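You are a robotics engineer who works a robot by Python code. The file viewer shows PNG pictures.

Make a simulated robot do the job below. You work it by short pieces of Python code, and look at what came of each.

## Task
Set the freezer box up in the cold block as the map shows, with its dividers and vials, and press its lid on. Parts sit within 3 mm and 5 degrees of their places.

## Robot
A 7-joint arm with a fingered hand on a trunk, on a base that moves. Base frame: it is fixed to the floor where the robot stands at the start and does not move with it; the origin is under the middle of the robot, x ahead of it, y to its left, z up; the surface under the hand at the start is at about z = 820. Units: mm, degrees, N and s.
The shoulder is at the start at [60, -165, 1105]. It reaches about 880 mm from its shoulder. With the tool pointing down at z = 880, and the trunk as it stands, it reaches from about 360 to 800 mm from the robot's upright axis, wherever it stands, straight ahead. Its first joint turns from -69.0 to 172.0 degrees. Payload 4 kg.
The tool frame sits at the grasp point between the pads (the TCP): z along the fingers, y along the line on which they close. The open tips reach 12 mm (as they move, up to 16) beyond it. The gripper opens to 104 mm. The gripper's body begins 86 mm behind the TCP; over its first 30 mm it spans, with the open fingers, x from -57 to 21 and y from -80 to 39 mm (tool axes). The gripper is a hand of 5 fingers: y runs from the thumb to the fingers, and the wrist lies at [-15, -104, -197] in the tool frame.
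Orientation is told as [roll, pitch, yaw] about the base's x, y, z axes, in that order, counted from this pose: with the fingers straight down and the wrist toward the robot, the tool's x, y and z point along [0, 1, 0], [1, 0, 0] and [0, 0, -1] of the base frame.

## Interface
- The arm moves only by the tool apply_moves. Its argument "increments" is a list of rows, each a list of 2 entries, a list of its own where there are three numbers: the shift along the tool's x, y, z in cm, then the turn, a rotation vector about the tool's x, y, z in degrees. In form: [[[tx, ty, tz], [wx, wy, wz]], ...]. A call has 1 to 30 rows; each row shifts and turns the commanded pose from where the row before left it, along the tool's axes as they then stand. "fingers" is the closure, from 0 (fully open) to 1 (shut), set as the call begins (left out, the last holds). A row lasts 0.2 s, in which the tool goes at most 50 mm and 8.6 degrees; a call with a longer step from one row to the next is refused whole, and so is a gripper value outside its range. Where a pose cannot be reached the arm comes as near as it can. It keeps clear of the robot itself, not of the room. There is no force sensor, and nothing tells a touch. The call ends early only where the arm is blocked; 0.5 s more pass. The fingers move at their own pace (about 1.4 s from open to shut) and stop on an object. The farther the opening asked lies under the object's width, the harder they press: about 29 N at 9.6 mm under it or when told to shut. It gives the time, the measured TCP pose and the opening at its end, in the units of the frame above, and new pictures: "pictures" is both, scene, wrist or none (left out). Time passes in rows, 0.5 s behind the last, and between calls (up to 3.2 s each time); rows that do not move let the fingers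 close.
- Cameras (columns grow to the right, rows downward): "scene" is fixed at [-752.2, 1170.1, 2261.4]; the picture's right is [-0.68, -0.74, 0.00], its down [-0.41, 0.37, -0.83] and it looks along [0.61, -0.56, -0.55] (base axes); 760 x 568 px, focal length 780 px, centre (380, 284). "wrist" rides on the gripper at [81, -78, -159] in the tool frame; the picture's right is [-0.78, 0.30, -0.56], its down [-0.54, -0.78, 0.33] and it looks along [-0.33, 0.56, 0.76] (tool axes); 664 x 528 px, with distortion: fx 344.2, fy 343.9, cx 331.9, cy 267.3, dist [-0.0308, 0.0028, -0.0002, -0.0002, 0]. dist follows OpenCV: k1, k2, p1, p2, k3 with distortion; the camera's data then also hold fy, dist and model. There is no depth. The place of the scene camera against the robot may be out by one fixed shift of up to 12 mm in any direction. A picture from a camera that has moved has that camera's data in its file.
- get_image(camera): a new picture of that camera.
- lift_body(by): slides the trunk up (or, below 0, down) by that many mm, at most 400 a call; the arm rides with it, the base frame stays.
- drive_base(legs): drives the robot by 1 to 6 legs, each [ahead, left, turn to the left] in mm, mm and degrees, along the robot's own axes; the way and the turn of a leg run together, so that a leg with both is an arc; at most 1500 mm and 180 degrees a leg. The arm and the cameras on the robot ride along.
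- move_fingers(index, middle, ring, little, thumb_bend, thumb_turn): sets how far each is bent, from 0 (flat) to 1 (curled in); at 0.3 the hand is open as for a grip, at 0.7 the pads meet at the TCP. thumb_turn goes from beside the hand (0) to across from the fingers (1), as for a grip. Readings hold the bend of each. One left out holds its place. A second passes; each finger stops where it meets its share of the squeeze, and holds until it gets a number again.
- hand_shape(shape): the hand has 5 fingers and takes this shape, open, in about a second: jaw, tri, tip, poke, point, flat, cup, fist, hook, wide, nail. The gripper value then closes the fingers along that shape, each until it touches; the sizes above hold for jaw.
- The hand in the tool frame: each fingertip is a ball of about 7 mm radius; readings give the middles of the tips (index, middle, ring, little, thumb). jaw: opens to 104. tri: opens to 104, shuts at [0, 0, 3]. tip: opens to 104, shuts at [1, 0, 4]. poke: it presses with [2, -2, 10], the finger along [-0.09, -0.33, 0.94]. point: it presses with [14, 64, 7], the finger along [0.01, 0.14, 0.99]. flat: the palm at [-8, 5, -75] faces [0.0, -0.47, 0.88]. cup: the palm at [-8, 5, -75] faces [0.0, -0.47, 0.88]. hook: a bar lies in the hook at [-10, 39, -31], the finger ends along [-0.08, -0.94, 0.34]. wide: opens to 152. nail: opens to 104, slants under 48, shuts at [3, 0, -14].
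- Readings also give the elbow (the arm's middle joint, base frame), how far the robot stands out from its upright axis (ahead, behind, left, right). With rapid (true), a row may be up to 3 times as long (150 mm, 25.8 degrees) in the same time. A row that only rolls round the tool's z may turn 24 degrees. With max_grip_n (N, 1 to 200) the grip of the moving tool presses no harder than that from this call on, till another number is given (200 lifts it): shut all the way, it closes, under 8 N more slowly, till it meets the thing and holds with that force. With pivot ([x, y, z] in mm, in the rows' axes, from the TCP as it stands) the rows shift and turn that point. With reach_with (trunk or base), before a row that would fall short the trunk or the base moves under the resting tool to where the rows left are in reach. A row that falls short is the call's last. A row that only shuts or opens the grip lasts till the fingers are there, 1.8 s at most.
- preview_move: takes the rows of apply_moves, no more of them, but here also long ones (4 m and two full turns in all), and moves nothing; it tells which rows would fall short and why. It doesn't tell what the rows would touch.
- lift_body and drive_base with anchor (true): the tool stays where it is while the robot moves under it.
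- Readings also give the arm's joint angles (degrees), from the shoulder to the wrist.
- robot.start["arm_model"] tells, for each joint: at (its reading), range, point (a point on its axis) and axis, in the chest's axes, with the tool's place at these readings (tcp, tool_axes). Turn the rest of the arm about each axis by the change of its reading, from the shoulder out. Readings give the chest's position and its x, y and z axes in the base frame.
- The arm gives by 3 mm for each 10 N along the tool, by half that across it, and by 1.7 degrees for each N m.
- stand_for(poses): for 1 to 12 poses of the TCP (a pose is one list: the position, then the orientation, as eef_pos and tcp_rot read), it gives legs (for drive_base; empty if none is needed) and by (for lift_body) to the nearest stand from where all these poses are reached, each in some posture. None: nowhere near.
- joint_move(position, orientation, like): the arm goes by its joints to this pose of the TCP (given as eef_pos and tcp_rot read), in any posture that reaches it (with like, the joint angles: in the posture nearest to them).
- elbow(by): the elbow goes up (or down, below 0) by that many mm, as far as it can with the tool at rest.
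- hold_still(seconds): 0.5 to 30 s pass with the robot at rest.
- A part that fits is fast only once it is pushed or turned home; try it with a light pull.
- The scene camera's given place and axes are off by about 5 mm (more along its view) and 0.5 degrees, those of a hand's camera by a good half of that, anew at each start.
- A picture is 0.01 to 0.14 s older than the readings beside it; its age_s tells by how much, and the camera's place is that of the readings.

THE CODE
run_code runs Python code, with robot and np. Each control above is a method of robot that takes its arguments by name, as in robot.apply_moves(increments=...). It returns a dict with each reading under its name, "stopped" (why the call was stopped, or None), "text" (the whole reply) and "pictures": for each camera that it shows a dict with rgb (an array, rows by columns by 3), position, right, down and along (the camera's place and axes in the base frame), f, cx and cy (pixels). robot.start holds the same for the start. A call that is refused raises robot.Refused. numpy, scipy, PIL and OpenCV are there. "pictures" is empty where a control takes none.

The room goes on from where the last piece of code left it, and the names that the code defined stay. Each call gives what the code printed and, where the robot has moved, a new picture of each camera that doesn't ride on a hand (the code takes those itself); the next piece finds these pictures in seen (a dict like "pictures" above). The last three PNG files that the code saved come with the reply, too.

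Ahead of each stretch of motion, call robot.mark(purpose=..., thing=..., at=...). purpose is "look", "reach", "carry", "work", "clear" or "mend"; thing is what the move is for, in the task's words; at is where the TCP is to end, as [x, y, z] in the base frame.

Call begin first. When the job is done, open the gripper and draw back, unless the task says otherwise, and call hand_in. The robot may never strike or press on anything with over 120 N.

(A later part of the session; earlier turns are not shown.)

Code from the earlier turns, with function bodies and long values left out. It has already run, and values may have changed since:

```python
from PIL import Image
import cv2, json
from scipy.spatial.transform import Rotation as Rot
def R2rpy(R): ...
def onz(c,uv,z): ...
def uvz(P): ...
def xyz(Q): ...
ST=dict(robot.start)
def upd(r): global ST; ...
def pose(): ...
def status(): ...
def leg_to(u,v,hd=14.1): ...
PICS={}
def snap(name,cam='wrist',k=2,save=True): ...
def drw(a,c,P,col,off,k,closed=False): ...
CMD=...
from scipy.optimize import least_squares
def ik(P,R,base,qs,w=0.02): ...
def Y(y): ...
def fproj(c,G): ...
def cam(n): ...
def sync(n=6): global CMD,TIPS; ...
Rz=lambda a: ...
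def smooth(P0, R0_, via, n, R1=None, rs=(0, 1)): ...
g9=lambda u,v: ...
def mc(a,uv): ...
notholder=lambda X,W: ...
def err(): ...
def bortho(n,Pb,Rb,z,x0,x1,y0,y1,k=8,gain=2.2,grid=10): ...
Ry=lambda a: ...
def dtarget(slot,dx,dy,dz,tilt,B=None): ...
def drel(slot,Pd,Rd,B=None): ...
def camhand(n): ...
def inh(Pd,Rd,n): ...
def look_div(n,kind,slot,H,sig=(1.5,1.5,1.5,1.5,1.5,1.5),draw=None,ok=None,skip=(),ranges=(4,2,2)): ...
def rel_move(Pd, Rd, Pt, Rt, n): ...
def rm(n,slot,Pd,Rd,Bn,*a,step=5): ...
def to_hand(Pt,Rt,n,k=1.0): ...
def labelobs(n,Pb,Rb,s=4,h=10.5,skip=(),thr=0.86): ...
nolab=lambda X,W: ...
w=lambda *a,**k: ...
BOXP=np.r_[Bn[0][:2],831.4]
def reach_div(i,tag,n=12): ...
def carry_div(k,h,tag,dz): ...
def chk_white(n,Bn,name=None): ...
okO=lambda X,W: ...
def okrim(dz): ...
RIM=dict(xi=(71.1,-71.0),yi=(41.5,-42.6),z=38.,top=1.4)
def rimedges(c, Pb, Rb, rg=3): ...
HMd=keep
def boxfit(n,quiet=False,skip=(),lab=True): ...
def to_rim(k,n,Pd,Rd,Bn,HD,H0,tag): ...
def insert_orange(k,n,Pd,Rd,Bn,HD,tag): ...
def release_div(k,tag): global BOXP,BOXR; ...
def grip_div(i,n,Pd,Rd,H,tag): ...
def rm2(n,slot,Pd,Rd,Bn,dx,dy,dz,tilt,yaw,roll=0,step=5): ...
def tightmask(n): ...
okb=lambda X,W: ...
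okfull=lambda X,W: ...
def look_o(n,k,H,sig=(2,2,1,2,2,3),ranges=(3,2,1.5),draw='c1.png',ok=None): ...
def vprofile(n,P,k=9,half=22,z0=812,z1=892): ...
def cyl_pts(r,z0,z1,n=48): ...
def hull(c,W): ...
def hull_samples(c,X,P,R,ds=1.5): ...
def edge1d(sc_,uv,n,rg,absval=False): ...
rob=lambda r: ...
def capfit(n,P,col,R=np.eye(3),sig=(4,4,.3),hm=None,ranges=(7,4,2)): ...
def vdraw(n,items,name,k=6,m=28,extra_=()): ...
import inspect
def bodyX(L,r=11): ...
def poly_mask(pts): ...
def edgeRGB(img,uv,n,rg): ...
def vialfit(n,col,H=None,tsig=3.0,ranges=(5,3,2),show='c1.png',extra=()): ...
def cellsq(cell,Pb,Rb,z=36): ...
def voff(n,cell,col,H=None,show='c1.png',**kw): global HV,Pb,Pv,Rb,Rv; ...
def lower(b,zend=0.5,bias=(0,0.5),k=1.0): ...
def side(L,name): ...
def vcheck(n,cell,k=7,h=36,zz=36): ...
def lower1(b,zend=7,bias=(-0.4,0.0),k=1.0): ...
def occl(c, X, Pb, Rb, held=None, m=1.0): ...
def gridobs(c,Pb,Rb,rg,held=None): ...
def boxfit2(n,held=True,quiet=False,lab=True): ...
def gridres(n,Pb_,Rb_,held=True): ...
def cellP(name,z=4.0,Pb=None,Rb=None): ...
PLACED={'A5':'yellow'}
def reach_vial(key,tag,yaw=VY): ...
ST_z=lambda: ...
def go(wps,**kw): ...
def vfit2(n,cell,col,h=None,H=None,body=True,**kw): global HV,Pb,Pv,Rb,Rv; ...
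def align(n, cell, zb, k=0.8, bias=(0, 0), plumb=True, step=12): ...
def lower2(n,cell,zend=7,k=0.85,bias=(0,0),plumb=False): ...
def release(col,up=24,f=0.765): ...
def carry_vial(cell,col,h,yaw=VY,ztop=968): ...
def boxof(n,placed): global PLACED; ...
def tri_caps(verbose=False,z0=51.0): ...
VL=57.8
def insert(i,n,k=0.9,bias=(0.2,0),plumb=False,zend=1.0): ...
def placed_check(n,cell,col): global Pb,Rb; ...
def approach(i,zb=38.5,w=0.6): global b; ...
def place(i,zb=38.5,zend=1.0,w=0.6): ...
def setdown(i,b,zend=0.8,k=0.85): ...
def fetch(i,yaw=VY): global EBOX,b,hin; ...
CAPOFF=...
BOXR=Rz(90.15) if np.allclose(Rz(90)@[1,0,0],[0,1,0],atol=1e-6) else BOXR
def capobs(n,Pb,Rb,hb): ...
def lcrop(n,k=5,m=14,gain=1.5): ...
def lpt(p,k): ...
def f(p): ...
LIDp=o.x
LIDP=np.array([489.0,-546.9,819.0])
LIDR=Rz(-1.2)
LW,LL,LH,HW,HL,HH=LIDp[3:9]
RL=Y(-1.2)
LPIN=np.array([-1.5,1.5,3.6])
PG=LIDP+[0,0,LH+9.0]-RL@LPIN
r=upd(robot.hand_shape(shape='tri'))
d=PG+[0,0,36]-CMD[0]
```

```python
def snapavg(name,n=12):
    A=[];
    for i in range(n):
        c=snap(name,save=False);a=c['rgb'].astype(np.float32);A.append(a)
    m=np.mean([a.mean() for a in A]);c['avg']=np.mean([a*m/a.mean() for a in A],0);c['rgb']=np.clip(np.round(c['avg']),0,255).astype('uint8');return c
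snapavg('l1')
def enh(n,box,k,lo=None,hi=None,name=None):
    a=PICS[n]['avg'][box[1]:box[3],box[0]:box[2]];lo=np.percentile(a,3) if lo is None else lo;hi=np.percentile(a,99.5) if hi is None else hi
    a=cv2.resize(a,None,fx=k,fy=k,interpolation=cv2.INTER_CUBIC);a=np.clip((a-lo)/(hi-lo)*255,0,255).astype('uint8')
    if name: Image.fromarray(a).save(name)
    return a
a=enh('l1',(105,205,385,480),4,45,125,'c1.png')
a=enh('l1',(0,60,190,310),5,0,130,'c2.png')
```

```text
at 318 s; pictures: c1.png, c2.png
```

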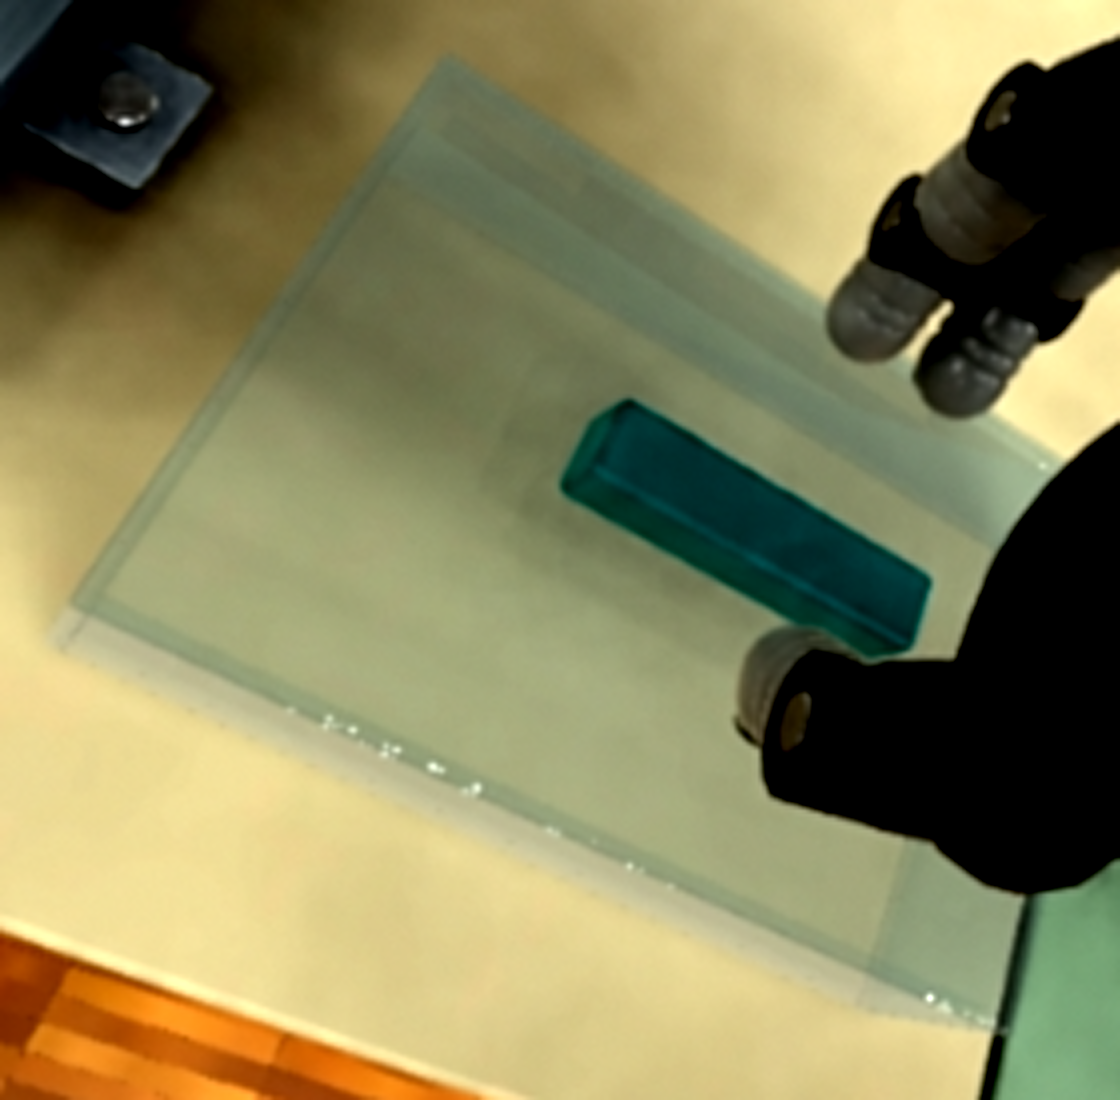

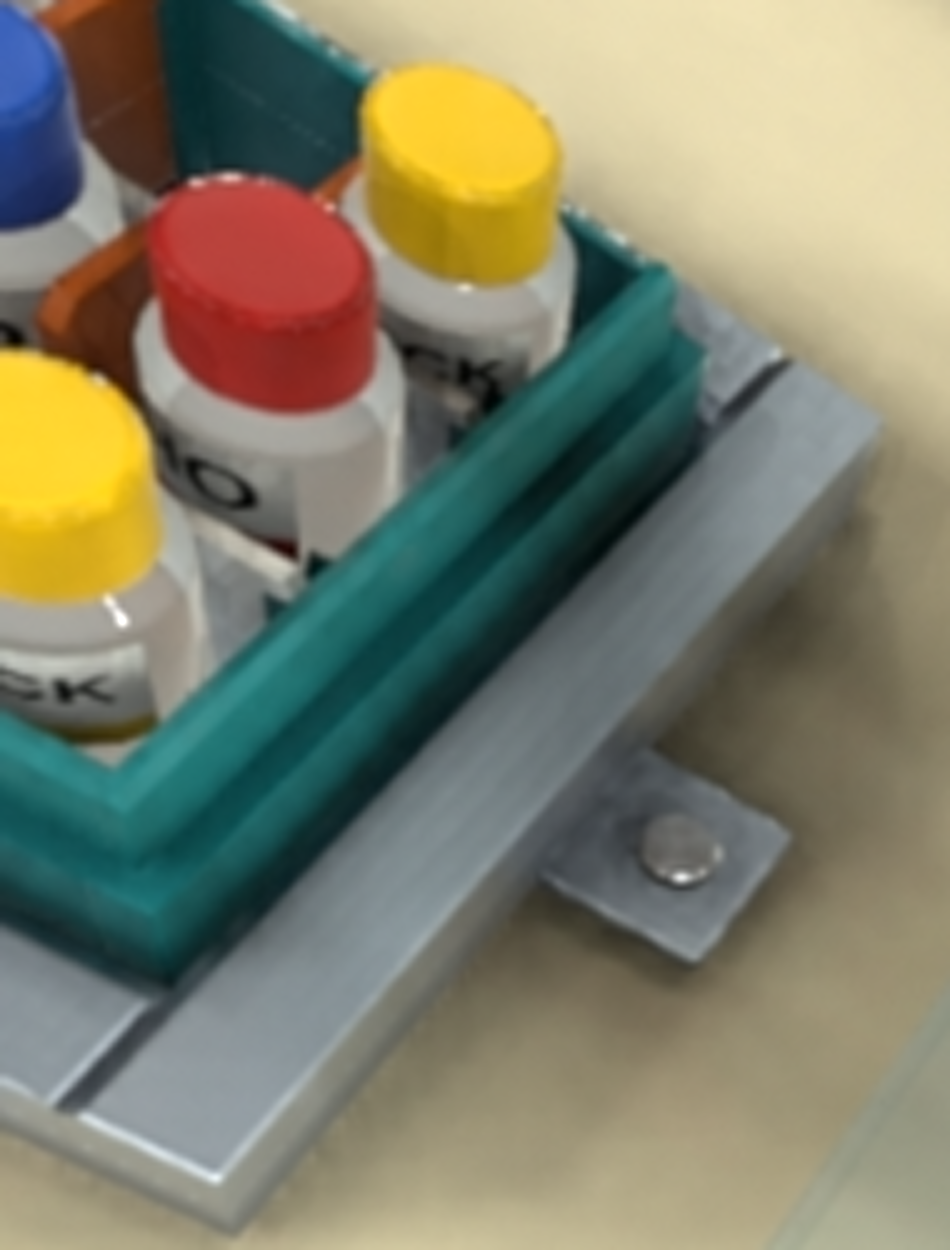

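```python
def cub(w,l,z0,z1): return np.array([[a*w/2,b_*l/2,z] for z in(z0,z1) for a,b_ in[(1,1),(1,-1),(-1,-1),(-1,1)]],float)
def lidX(D): return cub(D[0],D[1],0,D[2]),cub(D[3],D[4],D[2],D[2]+D[5])
SG=np.array([[a,b_,z] for z in(0,1) for a,b_ in[(1,1),(1,-1),(-1,-1),(-1,1)]],float)
def unit2X(U,D,kind): return U*[D[0]/2,D[1]/2,D[2]] if kind==0 else U*[D[3]/2,D[4]/2,D[5]]+[0,0,D[2]]
def X2unit(X,D,kind): return X/[D[0]/2,D[1]/2,D[2]] if kind==0 else (X-[0,0,D[2]])/[D[3]/2,D[4]/2,D[5]]
def lidobs(n,P,R,D,rg,hm,lid=True,thr=0.006,excl=None):
    c=cam(n);a=PICS[n].get('avg',c['rgb']).astype(np.float32);out=[]
    sl=np.log((a[...,2]+6)/(a[...,0]+6));sh=(a[...,1]+a[...,2]-2.3*a[...,0])/100
    for kind,X in enumerate(lidX(D)):
        if kind==0 and not lid: continue
        S,N=hull_samples(c,X,P,R,ds=2.5 if kind==0 else 1.5);uv=fproj(c,S@R.T+P);U=X2unit(S,D,kind)
        ok=(uv.min(1)>5)&(uv[:,0]<658)&(uv[:,1]<522);ok&=mc(hm,np.clip(uv,0,[663,527]))>3
        Uc=np.c_[U[:,:2],2*U[:,2]-1];ok&=(np.sort(np.abs(Uc),1)[:,0]<(0.95 if kind==0 else 0.85))
        dd,g,k2=edge1d(sl if kind==0 else sh,uv,N,rg);ok&=k2&(g>(thr if kind==0 else 0.02))
        if kind==0: ok&=g<0.08
        if excl is not None: ok&=~excl(uv)
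        out.append((kind,U[ok],(uv+N*dd[:,None])[ok],N[ok],dd[ok]))
    return out
def lidres(n,O,P,R,D,s):
    c=cam(n);return np.concatenate([0.5*rob(((fproj(c,unit2X(U,D,kind)@R.T+P)-e)*N).sum(1)/s) for kind,U,e,N,_ in O if len(U)])
def lidpose(P0,R0,x): return P0+x[:3],Rot.from_rotvec(np.radians(x[3:6])).as_matrix()@R0
def liddraw(n,P,R,D,name=None,k=4,O=None,lo=None,hi=None,extra=(),m=14,box=None):
    c=cam(n);uv=fproj(c,lidX(D)[0]@R.T+P)
    if box is None: box=(int(max(0,uv[:,0].min()-m)),int(max(0,uv[:,1].min()-m)),int(min(400,uv[:,0].max()+m)),int(min(528,uv[:,1].max()+m)))
    if 'avg' not in PICS[n]: PICS[n]['avg']=c['rgb'].astype(np.float32)
    a=np.ascontiguousarray(enh(n,box,k,lo,hi))
    for X in lidX(D):
        for i,j in[(0,1),(1,2),(2,3),(3,0),(4,5),(5,6),(6,7),(7,4),(0,4),(1,5),(2,6),(3,7)]:
            W=(X[i]+np.linspace(0,1,25)[:,None]*(X[j]-X[i]))@R.T+P
            for p in (fproj(c,W)-box[:2]+.5)*k: cv2.circle(a,(int(p[0]*16-8),int(p[1]*16-8)),14,(255,0,255),-1,cv2.LINE_AA,4)
    for L_ in extra: drw(a,c,L_,(255,255,0),box[:2],k)
    if O:
        for _,_,e,_,_ in O:
            for p in (e-box[:2]+.5)*k: cv2.circle(a,(int(p[0]),int(p[1])),1,(0,255,0),-1)
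    if name: Image.fromarray(a).save(name)
    return a
HMl1=poly_mask([(286,385),(292,365),(305,360),(325,368),(345,368),(348,340),(365,318),(345,310),(332,305),(311,292),(312,275),(325,252),(355,222),(410,200),(450,198),(664,335),(664,528),(525,528),(460,450),(445,385),(390,418),(362,430),(340,418),(298,408)])
LD=np.array([96.8,156,43.2,11.8,58.1,15.1]);names=['l1','f6','h4','f8','h5'];hms={n:(HMl1 if n=='l1' else HMd) for n in names}
x=np.zeros(9+3*len(names))
for rg in (5,3,2):
    D=LD+x[3:9];Os={}
    for j,n in enumerate(names):
        Os[n]=lidobs(n,LIDP+[x[0],x[1],0]+x[9+3*j:12+3*j],Rz(x[2])@LIDR,D,rg,hms[n],thr=0.006 if n=='l1' else 0.012)
    def f(x):
        r=[x[3:9]/4]
        for j,n in enumerate(names):
            r.append(lidres(n,Os[n],LIDP+[x[0],x[1],0]+x[9+3*j:12+3*j],Rz(x[2])@LIDR,LD+x[3:9],0.2*rg*(1 if n=='l1' else 1.5)));r.append(x[9+3*j:12+3*j]/([3,3,1.] if n=='l1' else [1.2,1.2,1.]))
        return np.concatenate(r)
    o=least_squares(f,x);x=o.x
print(x[:3],LD+x[3:9],x[9:].reshape(-1,3),o.cost,{n:[len(o_[1]) for o_ in Os[n]] for n in names})
P1=LIDP+[x[0],x[1],0]+x[9:12];R1=Rz(x[2])@LIDR;LD1=LD+x[3:9];print(P1,inh(P1+[0,0,LD1[2]+9],R1,'l1')[0])
a=liddraw('l1',P1,R1,LD1,'c1.png',O=Os['l1'],lo=35,hi=130)
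```

```text
[ 0.6  1.3 -0.1] [ 96.  153.7  45.1  11.8  57.5  15.3] [[-1.   1.2  2.4]
 [-1.1 -0.2 -1.2]
 [ 0.5  0.1 -0.2]
 [-0.2  0.2 -0.3]
 [ 1.  -0.3 -0.5]] 58.78479588154377 {'l1': [218, 116], 'f6': [127, 74], 'h4': [95, 57], 'f8': [114, 64], 'h5': [101, 58]}
[ 488.7 -544.4  821.4] [ 3.7 -0.9 29.7]
at 318 s; pictures: c1.png
```

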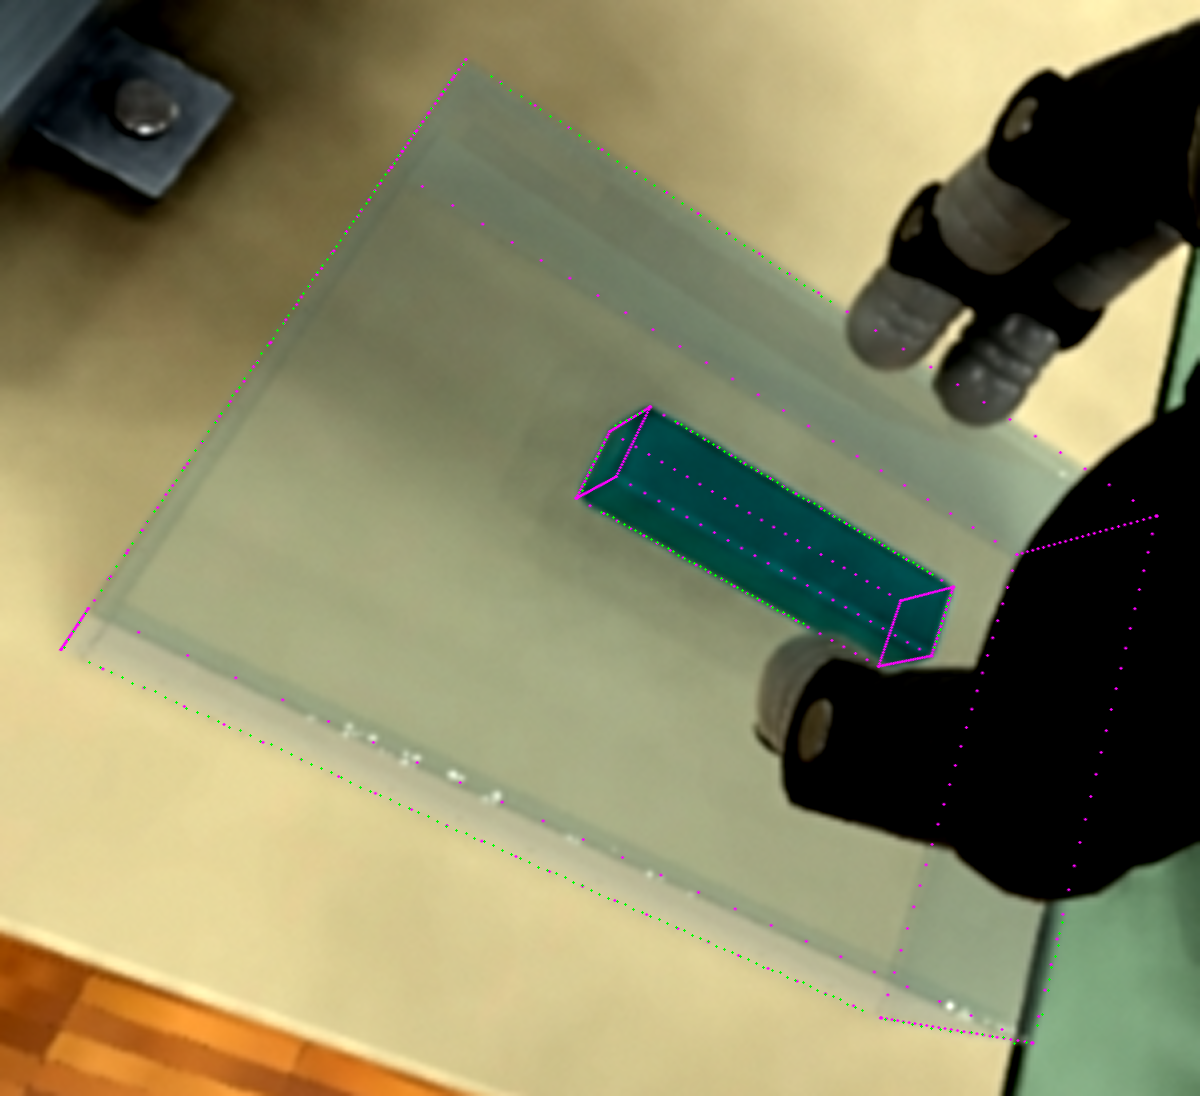

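```python
LPIN=np.array([0.4,1.3,3.6]);h=inh(P1+[0,0,LD1[2]+9],R1,'l1')[0]
go([(CMD[0]+RL@((h-LPIN)*[.7,.8,0])-[0,0,26.8],RL,12)])
snapavg('l2');print(ST['fingertips'],camhand('l2')[0])
names=['l1','l2','f6','h4','f8','h5'];hms['l2']=HMl1
def lidbundle(names,x=None):
    x=np.zeros(9+3*len(names)) if x is None else x
    for rg in (5,3,2):
        D=LD1+x[3:9];Os={}
        for j,n in enumerate(names):
            Os[n]=lidobs(n,LIDP+[x[0],x[1],0]+x[9+3*j:12+3*j],Rz(x[2])@LIDR,D,rg,hms[n],thr=0.006 if n[0]=='l' else 0.012)
        def f(x):
            r=[x[3:9]/4]
            for j,n in enumerate(names):
                r.append(lidres(n,Os[n],LIDP+[x[0],x[1],0]+x[9+3*j:12+3*j],Rz(x[2])@LIDR,LD1+x[3:9],0.2*rg*(1 if n[0]=='l' else 3)));r.append(x[9+3*j:12+3*j]/([3,3,1.] if n[0]=='l' else [1.2,1.2,1.]))
            return np.concatenate(r)
        o=least_squares(f,x);x=o.x
    print(x[:3],LD1+x[3:9],x[9:].reshape(-1,3),o.cost);return x,Os
x,Os=lidbundle(names,np.r_[0,2,np.zeros(7+3*len(names))]);LD2=LD1+x[3:9];P2=LIDP+[x[0],x[1],0]+x[12:15];R2=Rz(x[2])@LIDR;print(P2,inh(P2+[0,0,LD2[2]+9],R2,'l2')[0],R2rpy(camhand('l2')[1]))
a=liddraw('l2',P2,R2,LD2,'c1.png',k=3,O=Os['l2'],lo=25,hi=130)
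```

```text
t 319.2 TCP [ 485.1 -543.9  877.2] rpy [-0.1  0.1 -1.4] err [-0.7 -0.9 -0.8] [-0.1  0.1 -0.2] grip 40.4 q [106, 69, -125, 134, -139, 61, -98]
[[8.7, 26.7, 4.2], [-10.0, 26.7, 3.5], [-24.7, -6.8, -55.4], [-36.1, -8.3, -61.1], [-0.4, -28.1, 3.1]] [ 486.6 -545.   876.6]
[ 0.5  1.1 -0.2] [ 96.5 154.1  44.7  11.5  57.8  15.9] [[-0.5  1.1  1.7]
 [-0.7  0.7  0.7]
 [-1.  -0.  -0.9]
 [ 0.4 -0.  -0.3]
 [-0.2  0.1 -0.4]
 [ 1.  -0.3 -0.4]] 41.23829535277134
[ 488.9 -545.1  819.7] [-0.1  2.3  3.2] [-0.1  0.  -1.2]
at 319 s; pictures: scene, c1.png
```

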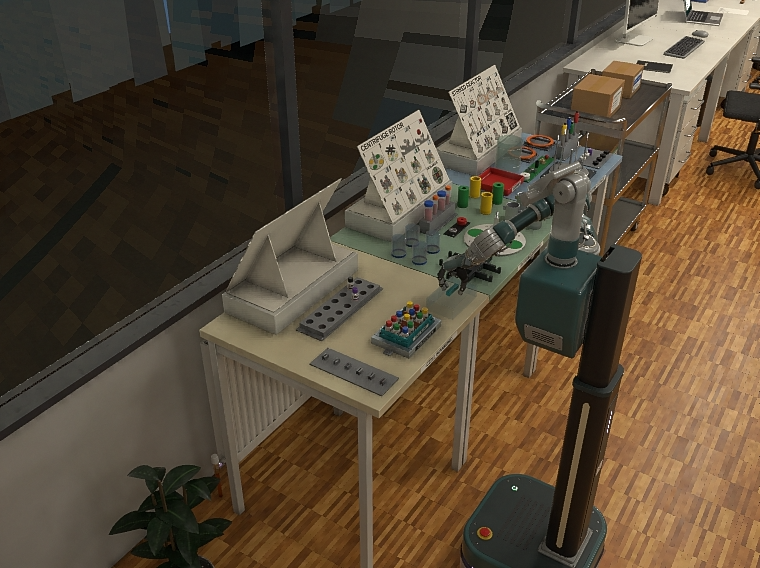

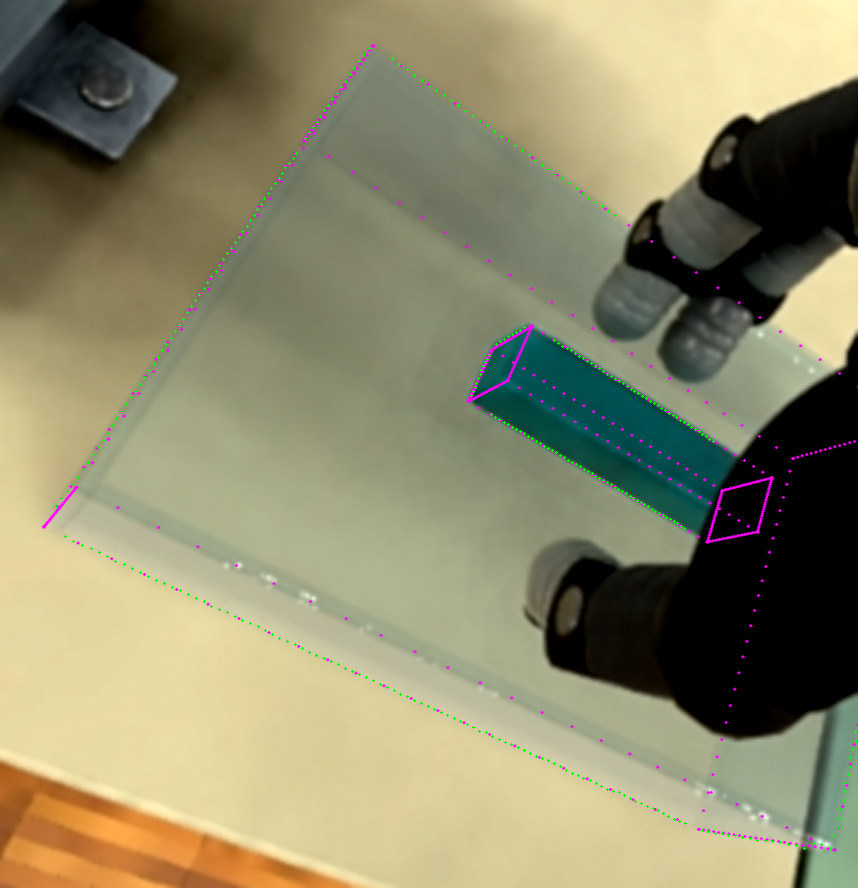

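```python
go([CMD],fingers=1.0,max_grip_n=14,post=2)
snapavg('l3');print(ST['fingertips'])
HMl=poly_mask([(290,362),(294,347),(306,340),(322,344),(345,352),(349,338),(345,330),(330,328),(324,320),(312,316),(305,308),(308,292),(328,262),(358,226),(410,200),(450,198),(664,335),(664,528),(525,528),(460,450),(445,385),(390,412),(362,418),(340,406),(302,385)])
def lidfit(n,P0,R0,D=None,sig=(3,3,2,2,2,2),ranges=(5,3,2),hm=None,lid=True,excl=None,thr=0.006):
    D=LD2 if D is None else D;hm=HMl if hm is None else hm;x=np.zeros(6);C=np.array([0,0,D[2]+9])
    def pz(x):
        R=Rot.from_rotvec(np.radians(x[3:6])).as_matrix()@R0;return P0+R0@C+x[:3]-R@C,R
    for rg in ranges:
        O=lidobs(n,*pz(x),D,rg,hm,lid,thr,excl)
        o=least_squares(lambda x:np.r_[lidres(n,O,*pz(x),D,0.2*rg),x/np.array(sig)],x);x=o.x
    P,R=pz(x);print('lid',P,'rot',np.round(Rot.from_matrix(R).as_euler('xyz',degrees=True),2).tolist(),'pinch in hand',inh(P+R@C,R,n)[0],'n',[len(o_[1]) for o_ in O],'cost',round(o.cost,1));return P,R,O
Ph,Rh=camhand('l3');H2=inh(P2,R2,'l2')
P3,R3,O=lidfit('l3',Ph+Rh@H2[0],Rh@H2[1]);a=liddraw('l3',P3,R3,LD2,'c1.png',k=3,O=O,lo=15,hi=130)
```

```text
t 322.0 TCP [ 487.  -543.   877.7] rpy [ 0.   0.1 -1.4] err [ 1.2  0.  -0.3] [ 0.   0.1 -0.2] grip 12.3 q [106, 69, -125, 134, -139, 61, -98]
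[[8.1, 13.0, 4.3], [-8.6, 13.2, 2.1], [-25.5, -5.8, -63.5], [-37.8, -7.0, -69.1], [0.0, -11.3, 2.4]]
lid [ 488.7 -544.1  819.4] rot [0.03, 0.63, -1.27] pinch in hand [-0.3  1.2  3.1] n [240, 43] cost 9.4
at 322 s; pictures: scene, c1.png
```

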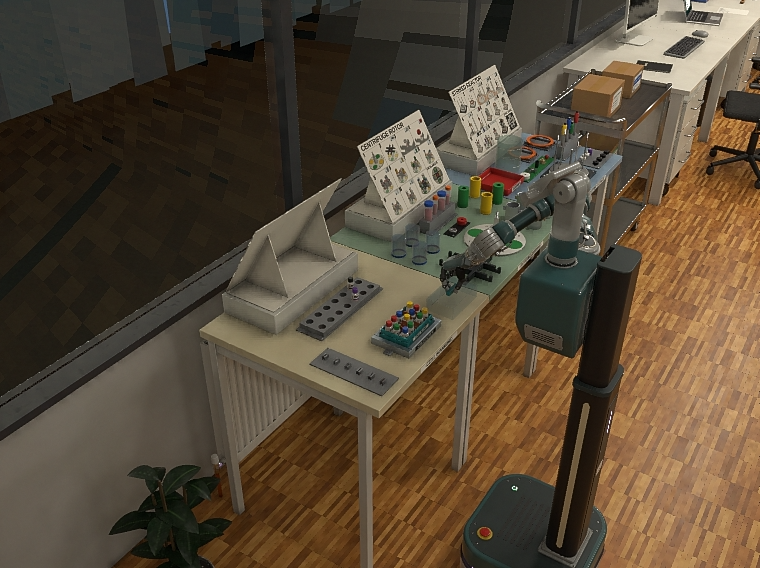

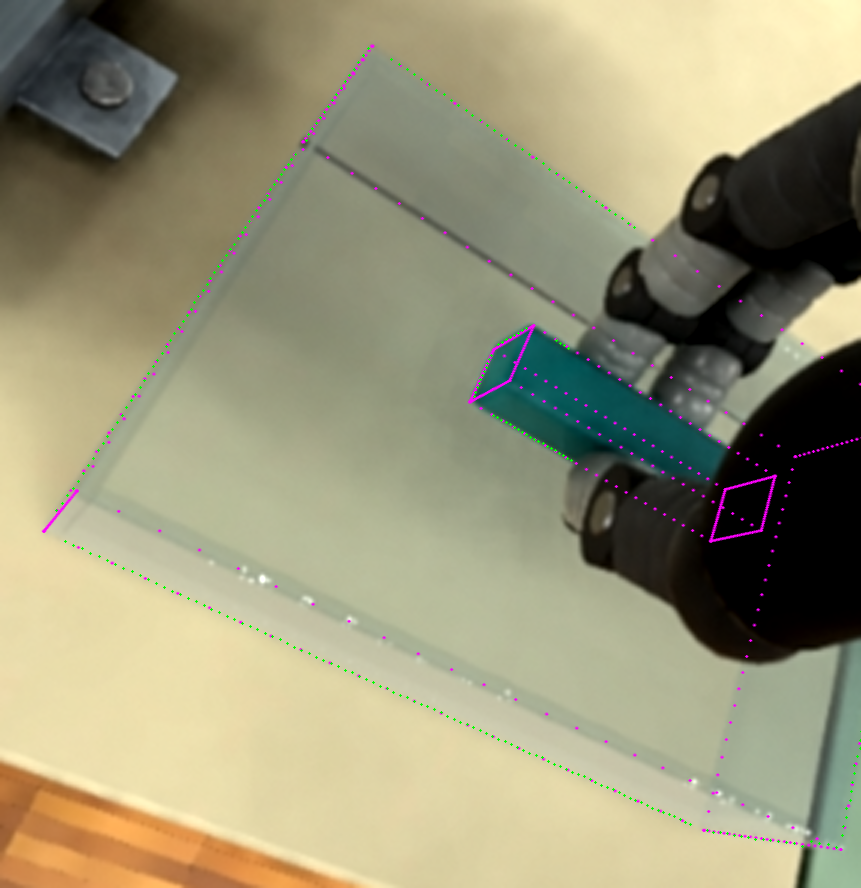

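```python
robot.mark(purpose='carry',thing='lid',at=xyz([520.3,-322,912]).tolist())
P0=CMD[0].copy();go([(P0+[0,0,6],CMD[1],49),(P0+[0,0,18],CMD[1],49),(P0+[1,1,40],CMD[1],49),(P0+[4,6,66],CMD[1],49),(P0+[8,16,84],CMD[1],49),(P0+[10,26,90],CMD[1],49)])
snapavg('l4');print(ST['fingertips']);H3=inh(P3,R3,'l3');Ph,Rh=camhand('l4')
P4,R4,O=lidfit('l4',Ph+Rh@H3[0],Rh@H3[1],ranges=(7,4,2));a=liddraw('l4',P4,R4,LD2,'c1.png',k=3,O=O,lo=15,hi=140)
```

```text
t 323.8 TCP [ 496.4 -516.9  968.4] rpy [ 0.   0.1 -1.4] err [0.6 0.1 0.4] [ 0.   0.1 -0.2] grip 12.2 q [116, 65, -116, 134, -120, 70, -103]
[[8.1, 13.0, 4.3], [-8.6, 13.2, 2.1], [-24.6, -4.2, -65.2], [-37.3, -6.6, -70.3], [-0.9, -11.4, 2.5]]
lid [ 497.3 -518.   910.8] rot [-0.28, 1.11, -0.49] pinch in hand [-0.6  1.5  3.7] n [224, 43] cost 10.8
at 324 s; pictures: scene, c1.png
```

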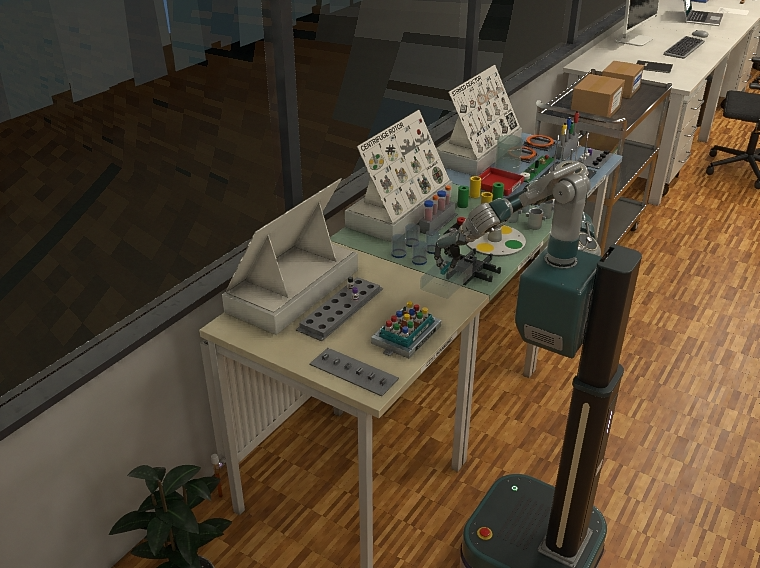

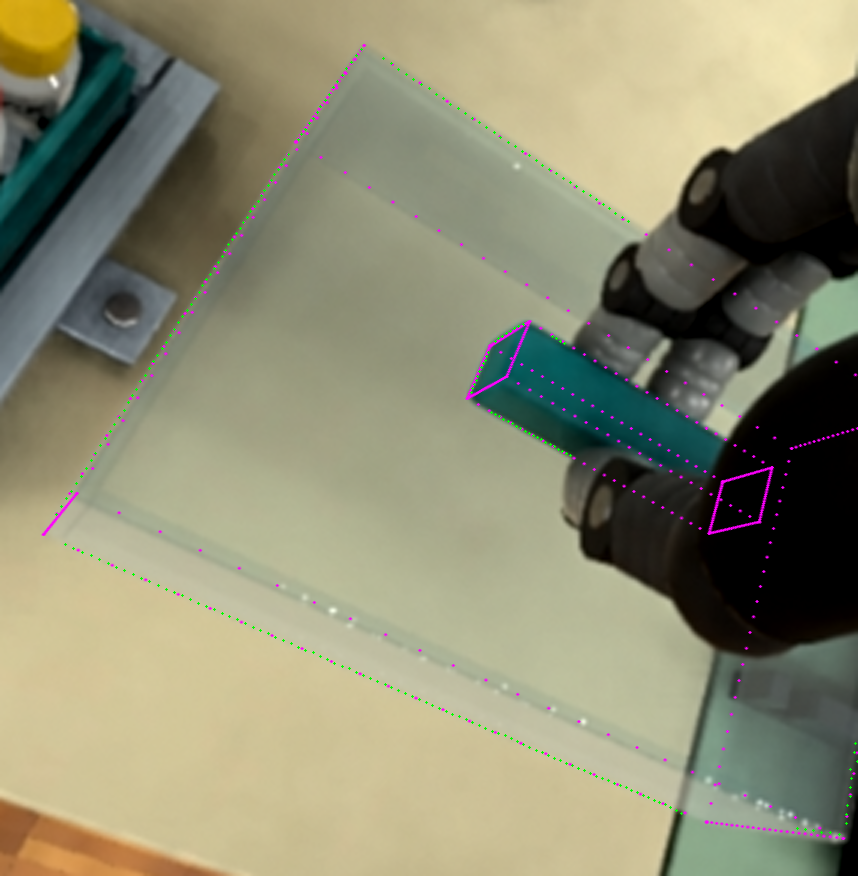

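```python
H4=inh(P4,R4,'l4');RT=Rz(0.18)
Pt,Rt=rel_move(P4,R4,np.array([521.4,-322.3,886.0]),RT,'l4');e4=0.5*(camhand('l4')[0]+pose()[0])-CMD[0];print(Pt,R2rpy(Rt),e4)
Pt=Pt+(camhand('l4')[0]-CMD[0])*[1,1,1]*0.6
P0=CMD[0].copy();m=(P0+Pt)/2;m[2]=973;b2=Pt+[-2,-16,0];b2[2]=970;b3=Pt.copy();b3[2]=961
go(smooth(*CMD,[m,b2,b3],8,Rt,(0,0.85))+[(Pt,Rt,10)])
snapavg('l5');print(ST['fingertips']);Ph,Rh=camhand('l5');P5,R5=Ph+Rh@H4[0],Rh@H4[1];print(P5)
a=liddraw('l5',P5,R5,LD2,'c1.png',k=4,lo=0,hi=150,m=30)
```

```text
[ 518.8 -321.6  943.2] [ 0.3 -1.1 -0.5] [55.7 67.3  0.3]
t 326.1 TCP [ 580.8 -186.9  944.2] rpy [ 0.3 -1.1 13.5] err [ 61.4 134.7   0.9] [ 0.   0.  14.1] grip 12.2 q [107, 26, -110, 122, -123, 77, -77]
[[8.1, 13.0, 4.3], [-8.6, 13.2, 2.1], [-24.6, -4.2, -65.2], [-37.3, -6.6, -70.3], [-0.9, -11.4, 2.5]]
[ 583.8 -187.   886.7]
at 326 s; pictures: scene, c1.png
```

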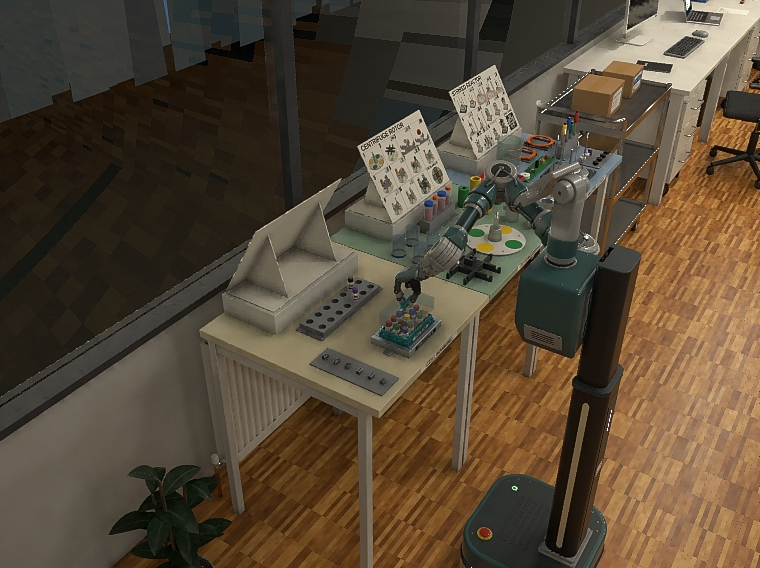

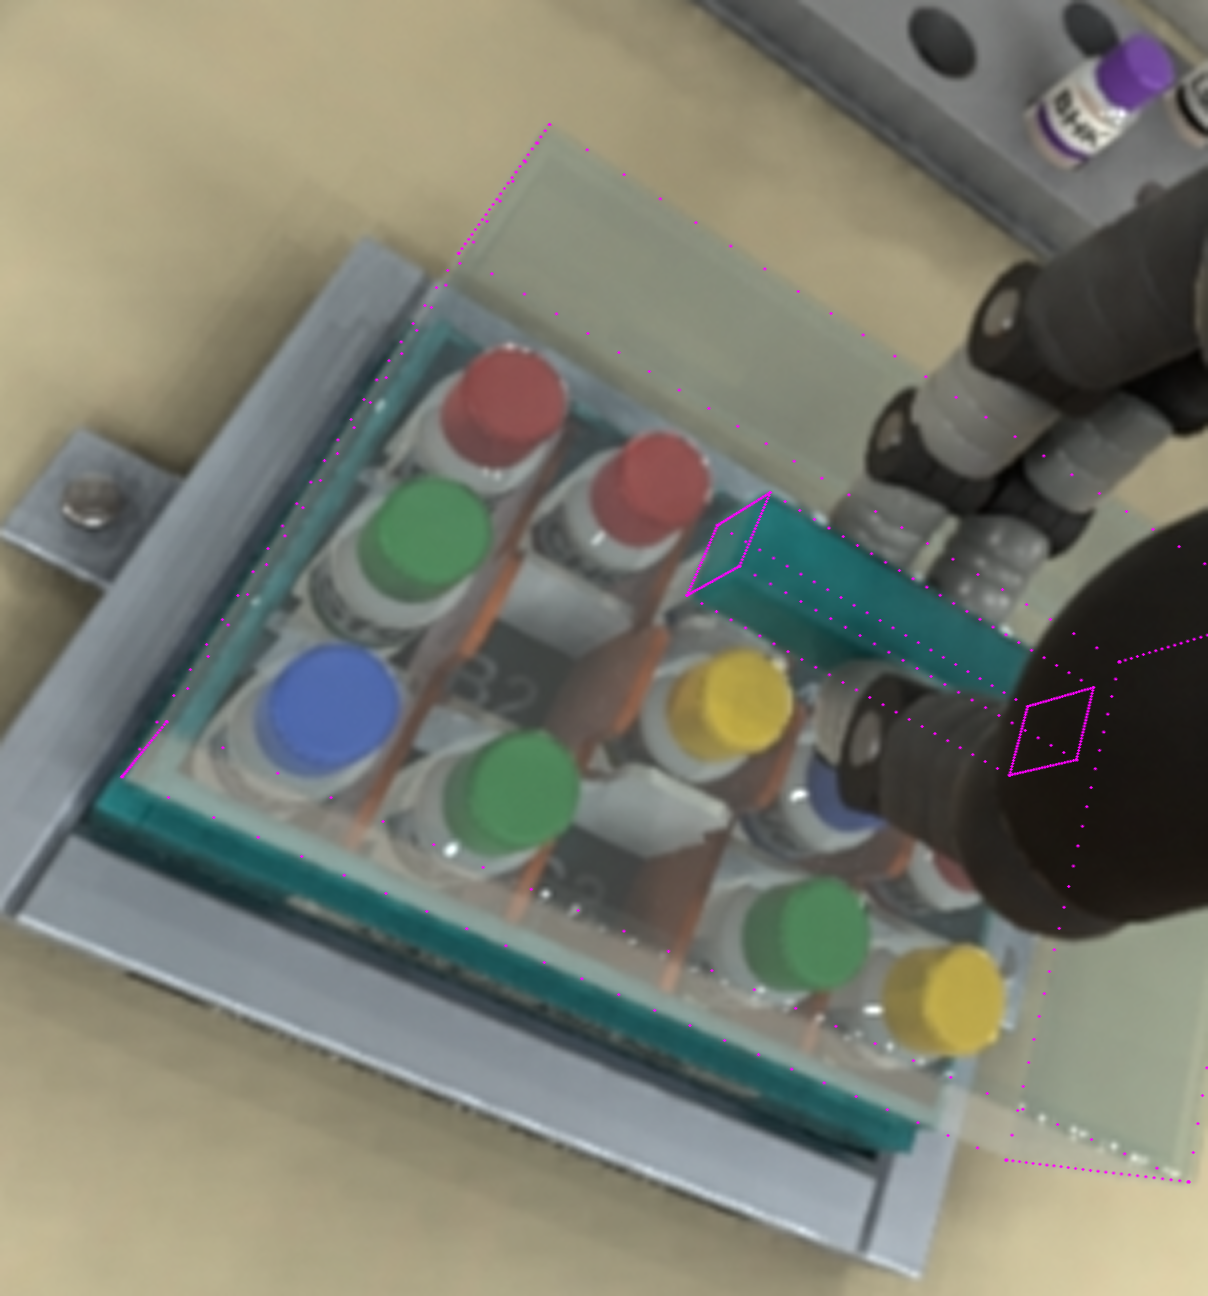

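```python
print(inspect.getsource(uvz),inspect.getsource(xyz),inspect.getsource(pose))
RLID=Rz(0.18)
RT=Rot.from_euler('z',14.1,degrees=True).as_matrix()
status();print(CMD[0])
```

```text
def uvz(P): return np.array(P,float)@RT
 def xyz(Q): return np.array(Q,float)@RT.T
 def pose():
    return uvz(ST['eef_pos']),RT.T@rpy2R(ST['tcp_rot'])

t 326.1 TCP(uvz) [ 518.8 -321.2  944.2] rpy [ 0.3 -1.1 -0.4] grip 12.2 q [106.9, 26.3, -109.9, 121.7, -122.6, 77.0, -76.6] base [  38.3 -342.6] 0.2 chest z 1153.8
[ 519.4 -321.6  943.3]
at 326 s; pictures: none, as the robot has not moved
```

```python
snapavg('l5');Ph,Rh=camhand('l5');P5,R5=Ph+Rh@H4[0],Rh@H4[1]
def capbox(n,use,P0=None,R0=None,z=4+VL-6.3):
    c=cam(n);Pb,Rb=(BOXP,BOXR) if P0 is None else (P0,R0);x=np.zeros(6);P0,R0=Pb,Rb
    pz=lambda x:(P0+x[:3],Rot.from_rotvec(np.radians(x[3:])).as_matrix()@R0)
    for it in range(2):
        K=[]
        for k_ in use:
            C=cellP(k_,z,Pb,Rb)+np.r_[CAPOFF[k_],0];Pq,fr=capfit(n,C,PLACED[k_],hm=HMl,sig=(3,3,.02),ranges=(5,3,2))
            if Pq is not None and fr>0.6: K.append((k_,Rb.T@(C-Pb),fproj(c,Pq[None])[0],fr))
        def f(x):
            P,R=pz(x);return np.concatenate([x/[3,3,1.5,.12,.12,.5]]+[rob((fproj(c,(R@k_[1]+P)[None])[0]-k_[2])/0.5) for k_ in K])
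        o=least_squares(f,x);x=o.x;Pb,Rb=pz(x)
    print('box',Pb,np.round(Rot.from_matrix(Rb).as_euler('xyz',degrees=True),2).tolist(),' '.join('%s%s'%(k_[0],np.round((onz(c,k_[2],(Rb@k_[1]+Pb)[2])-(Rb@k_[1]+Pb)).ravel()[:2],1)) for k_ in K));return Pb,Rb
try:
    Pb,Rb=capbox('l5',['A1','A2','B1','C1','C2','B3','C4','C5'])
except Exception as e: print('err',e)
P5b,R5b,O=lidfit('l5',P5,R5,ranges=(3,2),sig=(1,1,1,.5,.5,.5));print(P5,np.round(Rot.from_matrix(R5).as_euler('xyz',degrees=True),2).tolist())
```

```text
(c, uv, z)
box [ 520.9 -322.2  831.5] [-0.0, 0.02, 90.07] A1[-0.1 -0.1] A2[ 0.1 -0.1] B1[-0.1 -0. ] C1[ 0. -0.] C2[0.  0.2] B3[0.1 0.1] C5[ 0.  -0.2]
lid [ 520.4 -320.8  888.6] rot [0.59, 0.36, 0.98] pinch in hand [0.  0.8 1.8] n [137, 44] cost 28.4
[ 521.7 -322.   886.7] [-0.0, -0.1, 0.44]
at 326 s; pictures: none, as the robot has not moved
```

```python
print(RIM)
def blockmask(n,Pb,Rb):
    c=cam(n);X=np.array([[a*92,b_*64,z] for a in(-1,1) for b_ in(-1,1) for z in(-13,13)]+[[a*76,b_*48,40] for a in(-1,1) for b_ in(-1,1)]+[[a*68,b_*40,63] for a in(-1,1) for b_ in(-1,1)],float)@Rb.T+Pb
    m=np.zeros((528,664),np.uint8);cv2.fillConvexPoly(m,cv2.convexHull(np.round(fproj(c,X)).astype(np.int32)),1);return m
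def lidcheck(n,H,Pb,Rb):
    Ph,Rh=camhand(n);P,R=Ph+Rh@H[0],Rh@H[1];m=blockmask(n,Pb,Rb);c=cam(n)
    O=lidobs(n,P,R,LD2,2.5,HMl);s=''
    for kind,U,e,N,dd in O:
        k_=np.ones(len(U),bool) if kind else m[np.clip(e[:,1].astype(int),0,527),np.clip(e[:,0].astype(int),0,663)]==0
        Uc=np.c_[U[:,:2],2*U[:,2]-1];lab=np.array([''.join('+' if v>0.999 else '-' if v<-0.999 else '.' for v in u) for u in Uc])
        for l_ in sorted(set(lab[k_])): 
            q=k_&(lab==l_)
            if q.sum()>3: s+=' %s%s:%+.2f(%d)'%('LH'[kind],l_,np.median(dd[q]),q.sum())
    print(n,s)
lidcheck('l4',H4,Pb+[0,900,0],Rb);lidcheck('l5',H4,Pb,Rb)
d=PICS['l5']['avg'].mean(-1)/PICS['l5']['avg'][200:330,420:520].mean()-PICS['l4']['avg'].mean(-1)/PICS['l4']['avg'][200:330,420:520].mean()
side([enh('l4',(235,270,365,390),5,10,130),enh('l5',(235,270,365,390),5,10,150)],'c1.png')
```

```text
{'xi': (71.0, -71.0), 'yi': (41.65, -42.7), 'z': 38.0, 'top': 1.75}
code163:4: RuntimeWarning: invalid value encountered in cast
  m=np.zeros((528,664),np.uint8);cv2.fillConvexPoly(m,cv2.convexHull(np.round(fproj(c,X)).astype(np.int32)),1);return m
l4  L++.:+0.08(16) L+.+:+0.08(36) L--.:-1.65(7) L-.-:+0.03(90) L.+-:-0.03(58) L.-+:-0.20(19) H++.:+0.54(8) H+.+:-0.36(4) H-.-:+0.03(20) H.+-:-0.27(11)
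l5  L++.:+0.02(16) L+.+:+0.07(36) L--.:+0.37(18) L.-+:+1.12(19) H++.:+0.12(8) H+.+:-0.22(4) H-.-:+0.05(20) H.+-:-0.56(11)
at 326 s; pictures: c1.png
```

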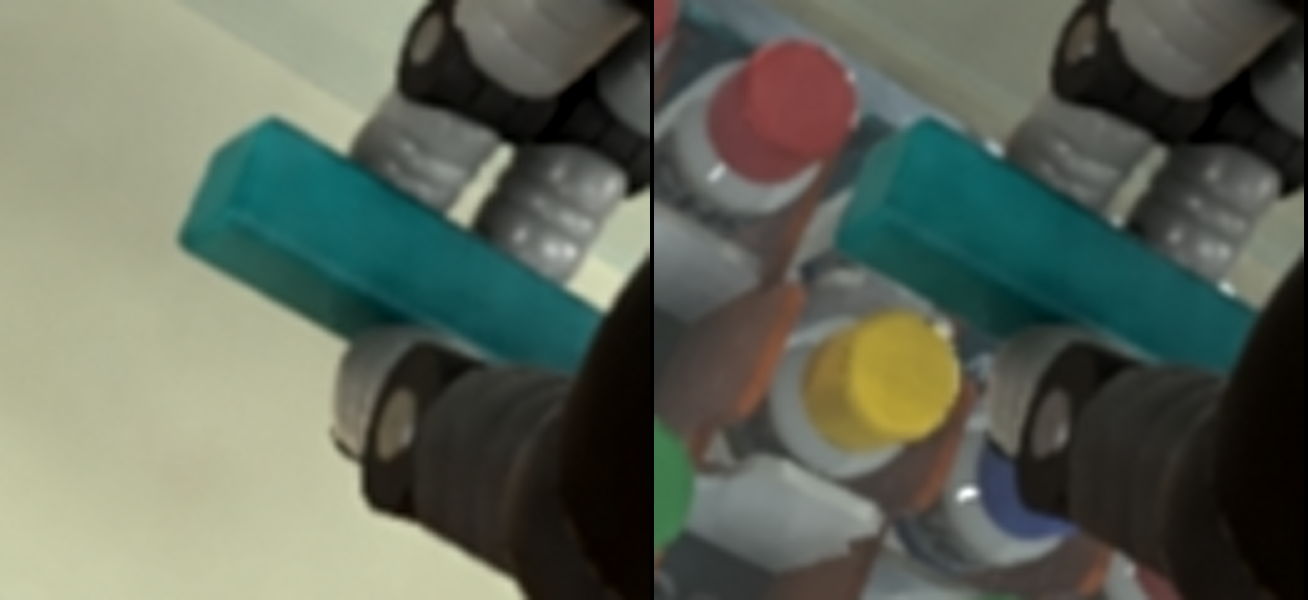

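```python
def lidrel(n,H=None,use=('A1','A2','B1','C1','C2','B3','C4','C5')):
    global Pb,Rb,PL,RLd
    H=H4 if H is None else H;Ph,Rh=camhand(n);PL,RLd=Ph+Rh@H[0],Rh@H[1];Pb,Rb=capbox(n,use)
    C=Pb+Rb@[0,-0.5,0];d=PL-C-[0,0.25,0];a=np.degrees(Rot.from_matrix(RLd@(Rb@Rz(-90)).T).as_rotvec())
    print('lid - box',d,'angles',np.round(a,2).tolist(),'hand err',Ph-Pb+BOXP-CMD[0]);return d,a
def lidmove(n,d,a,zb,k=1.0,ka=1.0,bias=(0,0),step=7):
    Ph,Rh=camhand(n);dR=Rot.from_rotvec(np.radians(-ka*np.array(a))).as_matrix()
    return (CMD[0]+[-k*d[0]+bias[0],-k*d[1]+bias[1],zb-d[2]]+dR@(Ph-PL)-(Ph-PL),dR@CMD[1],step)
d,a=lidrel('l5')
go([lidmove('l5',d,a*[0,0,1],41,k=0.8,ka=0.85)])
snapavg('l6');d,a=lidrel('l6');lidcheck('l6',H4,Pb,Rb)
def neck(Pb,Rb,z=38,hx=73.2,hy=45.8): return np.vstack([np.linspace(Pb+Rb@[s0*hx,-0.5+t0*hy,z],Pb+Rb@[s1*hx,-0.5+t1*hy,z],12) for (s0,t0),(s1,t1) in[((1,-1),(1,1)),((1,1),(-1,1)),((-1,1),(-1,-1))]])
a_=liddraw('l6',PL,RLd,LD2,'c1.png',k=4,lo=0,hi=150,m=22)
```

```text
box [ 520.9 -322.2  831.5] [-0.0, 0.02, 90.07] A1[-0.1 -0.1] A2[ 0.1 -0.1] B1[-0.1 -0. ] C1[ 0. -0.] C2[0.  0.2] B3[0.1 0.1] C5[ 0.  -0.2]
lid - box [ 0.3 -0.1 55.3] angles [0.01, -0.1, 0.37] hand err [1.4 0.1 0.7]
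t 327.0 TCP [ 519.2 -323.   929.4] rpy [ 0.3 -1.  -0.9] err [ 0.1 -1.4  0.4] [ 0.   0.1 -0. ] grip 12.2 q [105, 26, -111, 122, -125, 77, -75]
box [ 520.3 -322.4  832. ] [-0.0, 0.01, 90.08] A1[-0.1 -0. ] A2[ 0.1 -0.1] B1[-0.1  0.1] C1[0.1 0. ] C2[-0.   0.1] C5[ 0.  -0.1]
lid - box [-0.3 -0.6 40.6] angles [0.1, 0.05, -0.13] hand err [ 1.2 -0.5  0.3]
l6  L++.:+0.11(14) L+.+:+0.11(36) L--.:+0.51(16) L.-+:+1.13(19) H++.:+0.25(8) H+.+:-0.68(4) H-.-:+0.06(20) H.+-:-0.37(11)
at 327 s; pictures: scene, c1.png
```

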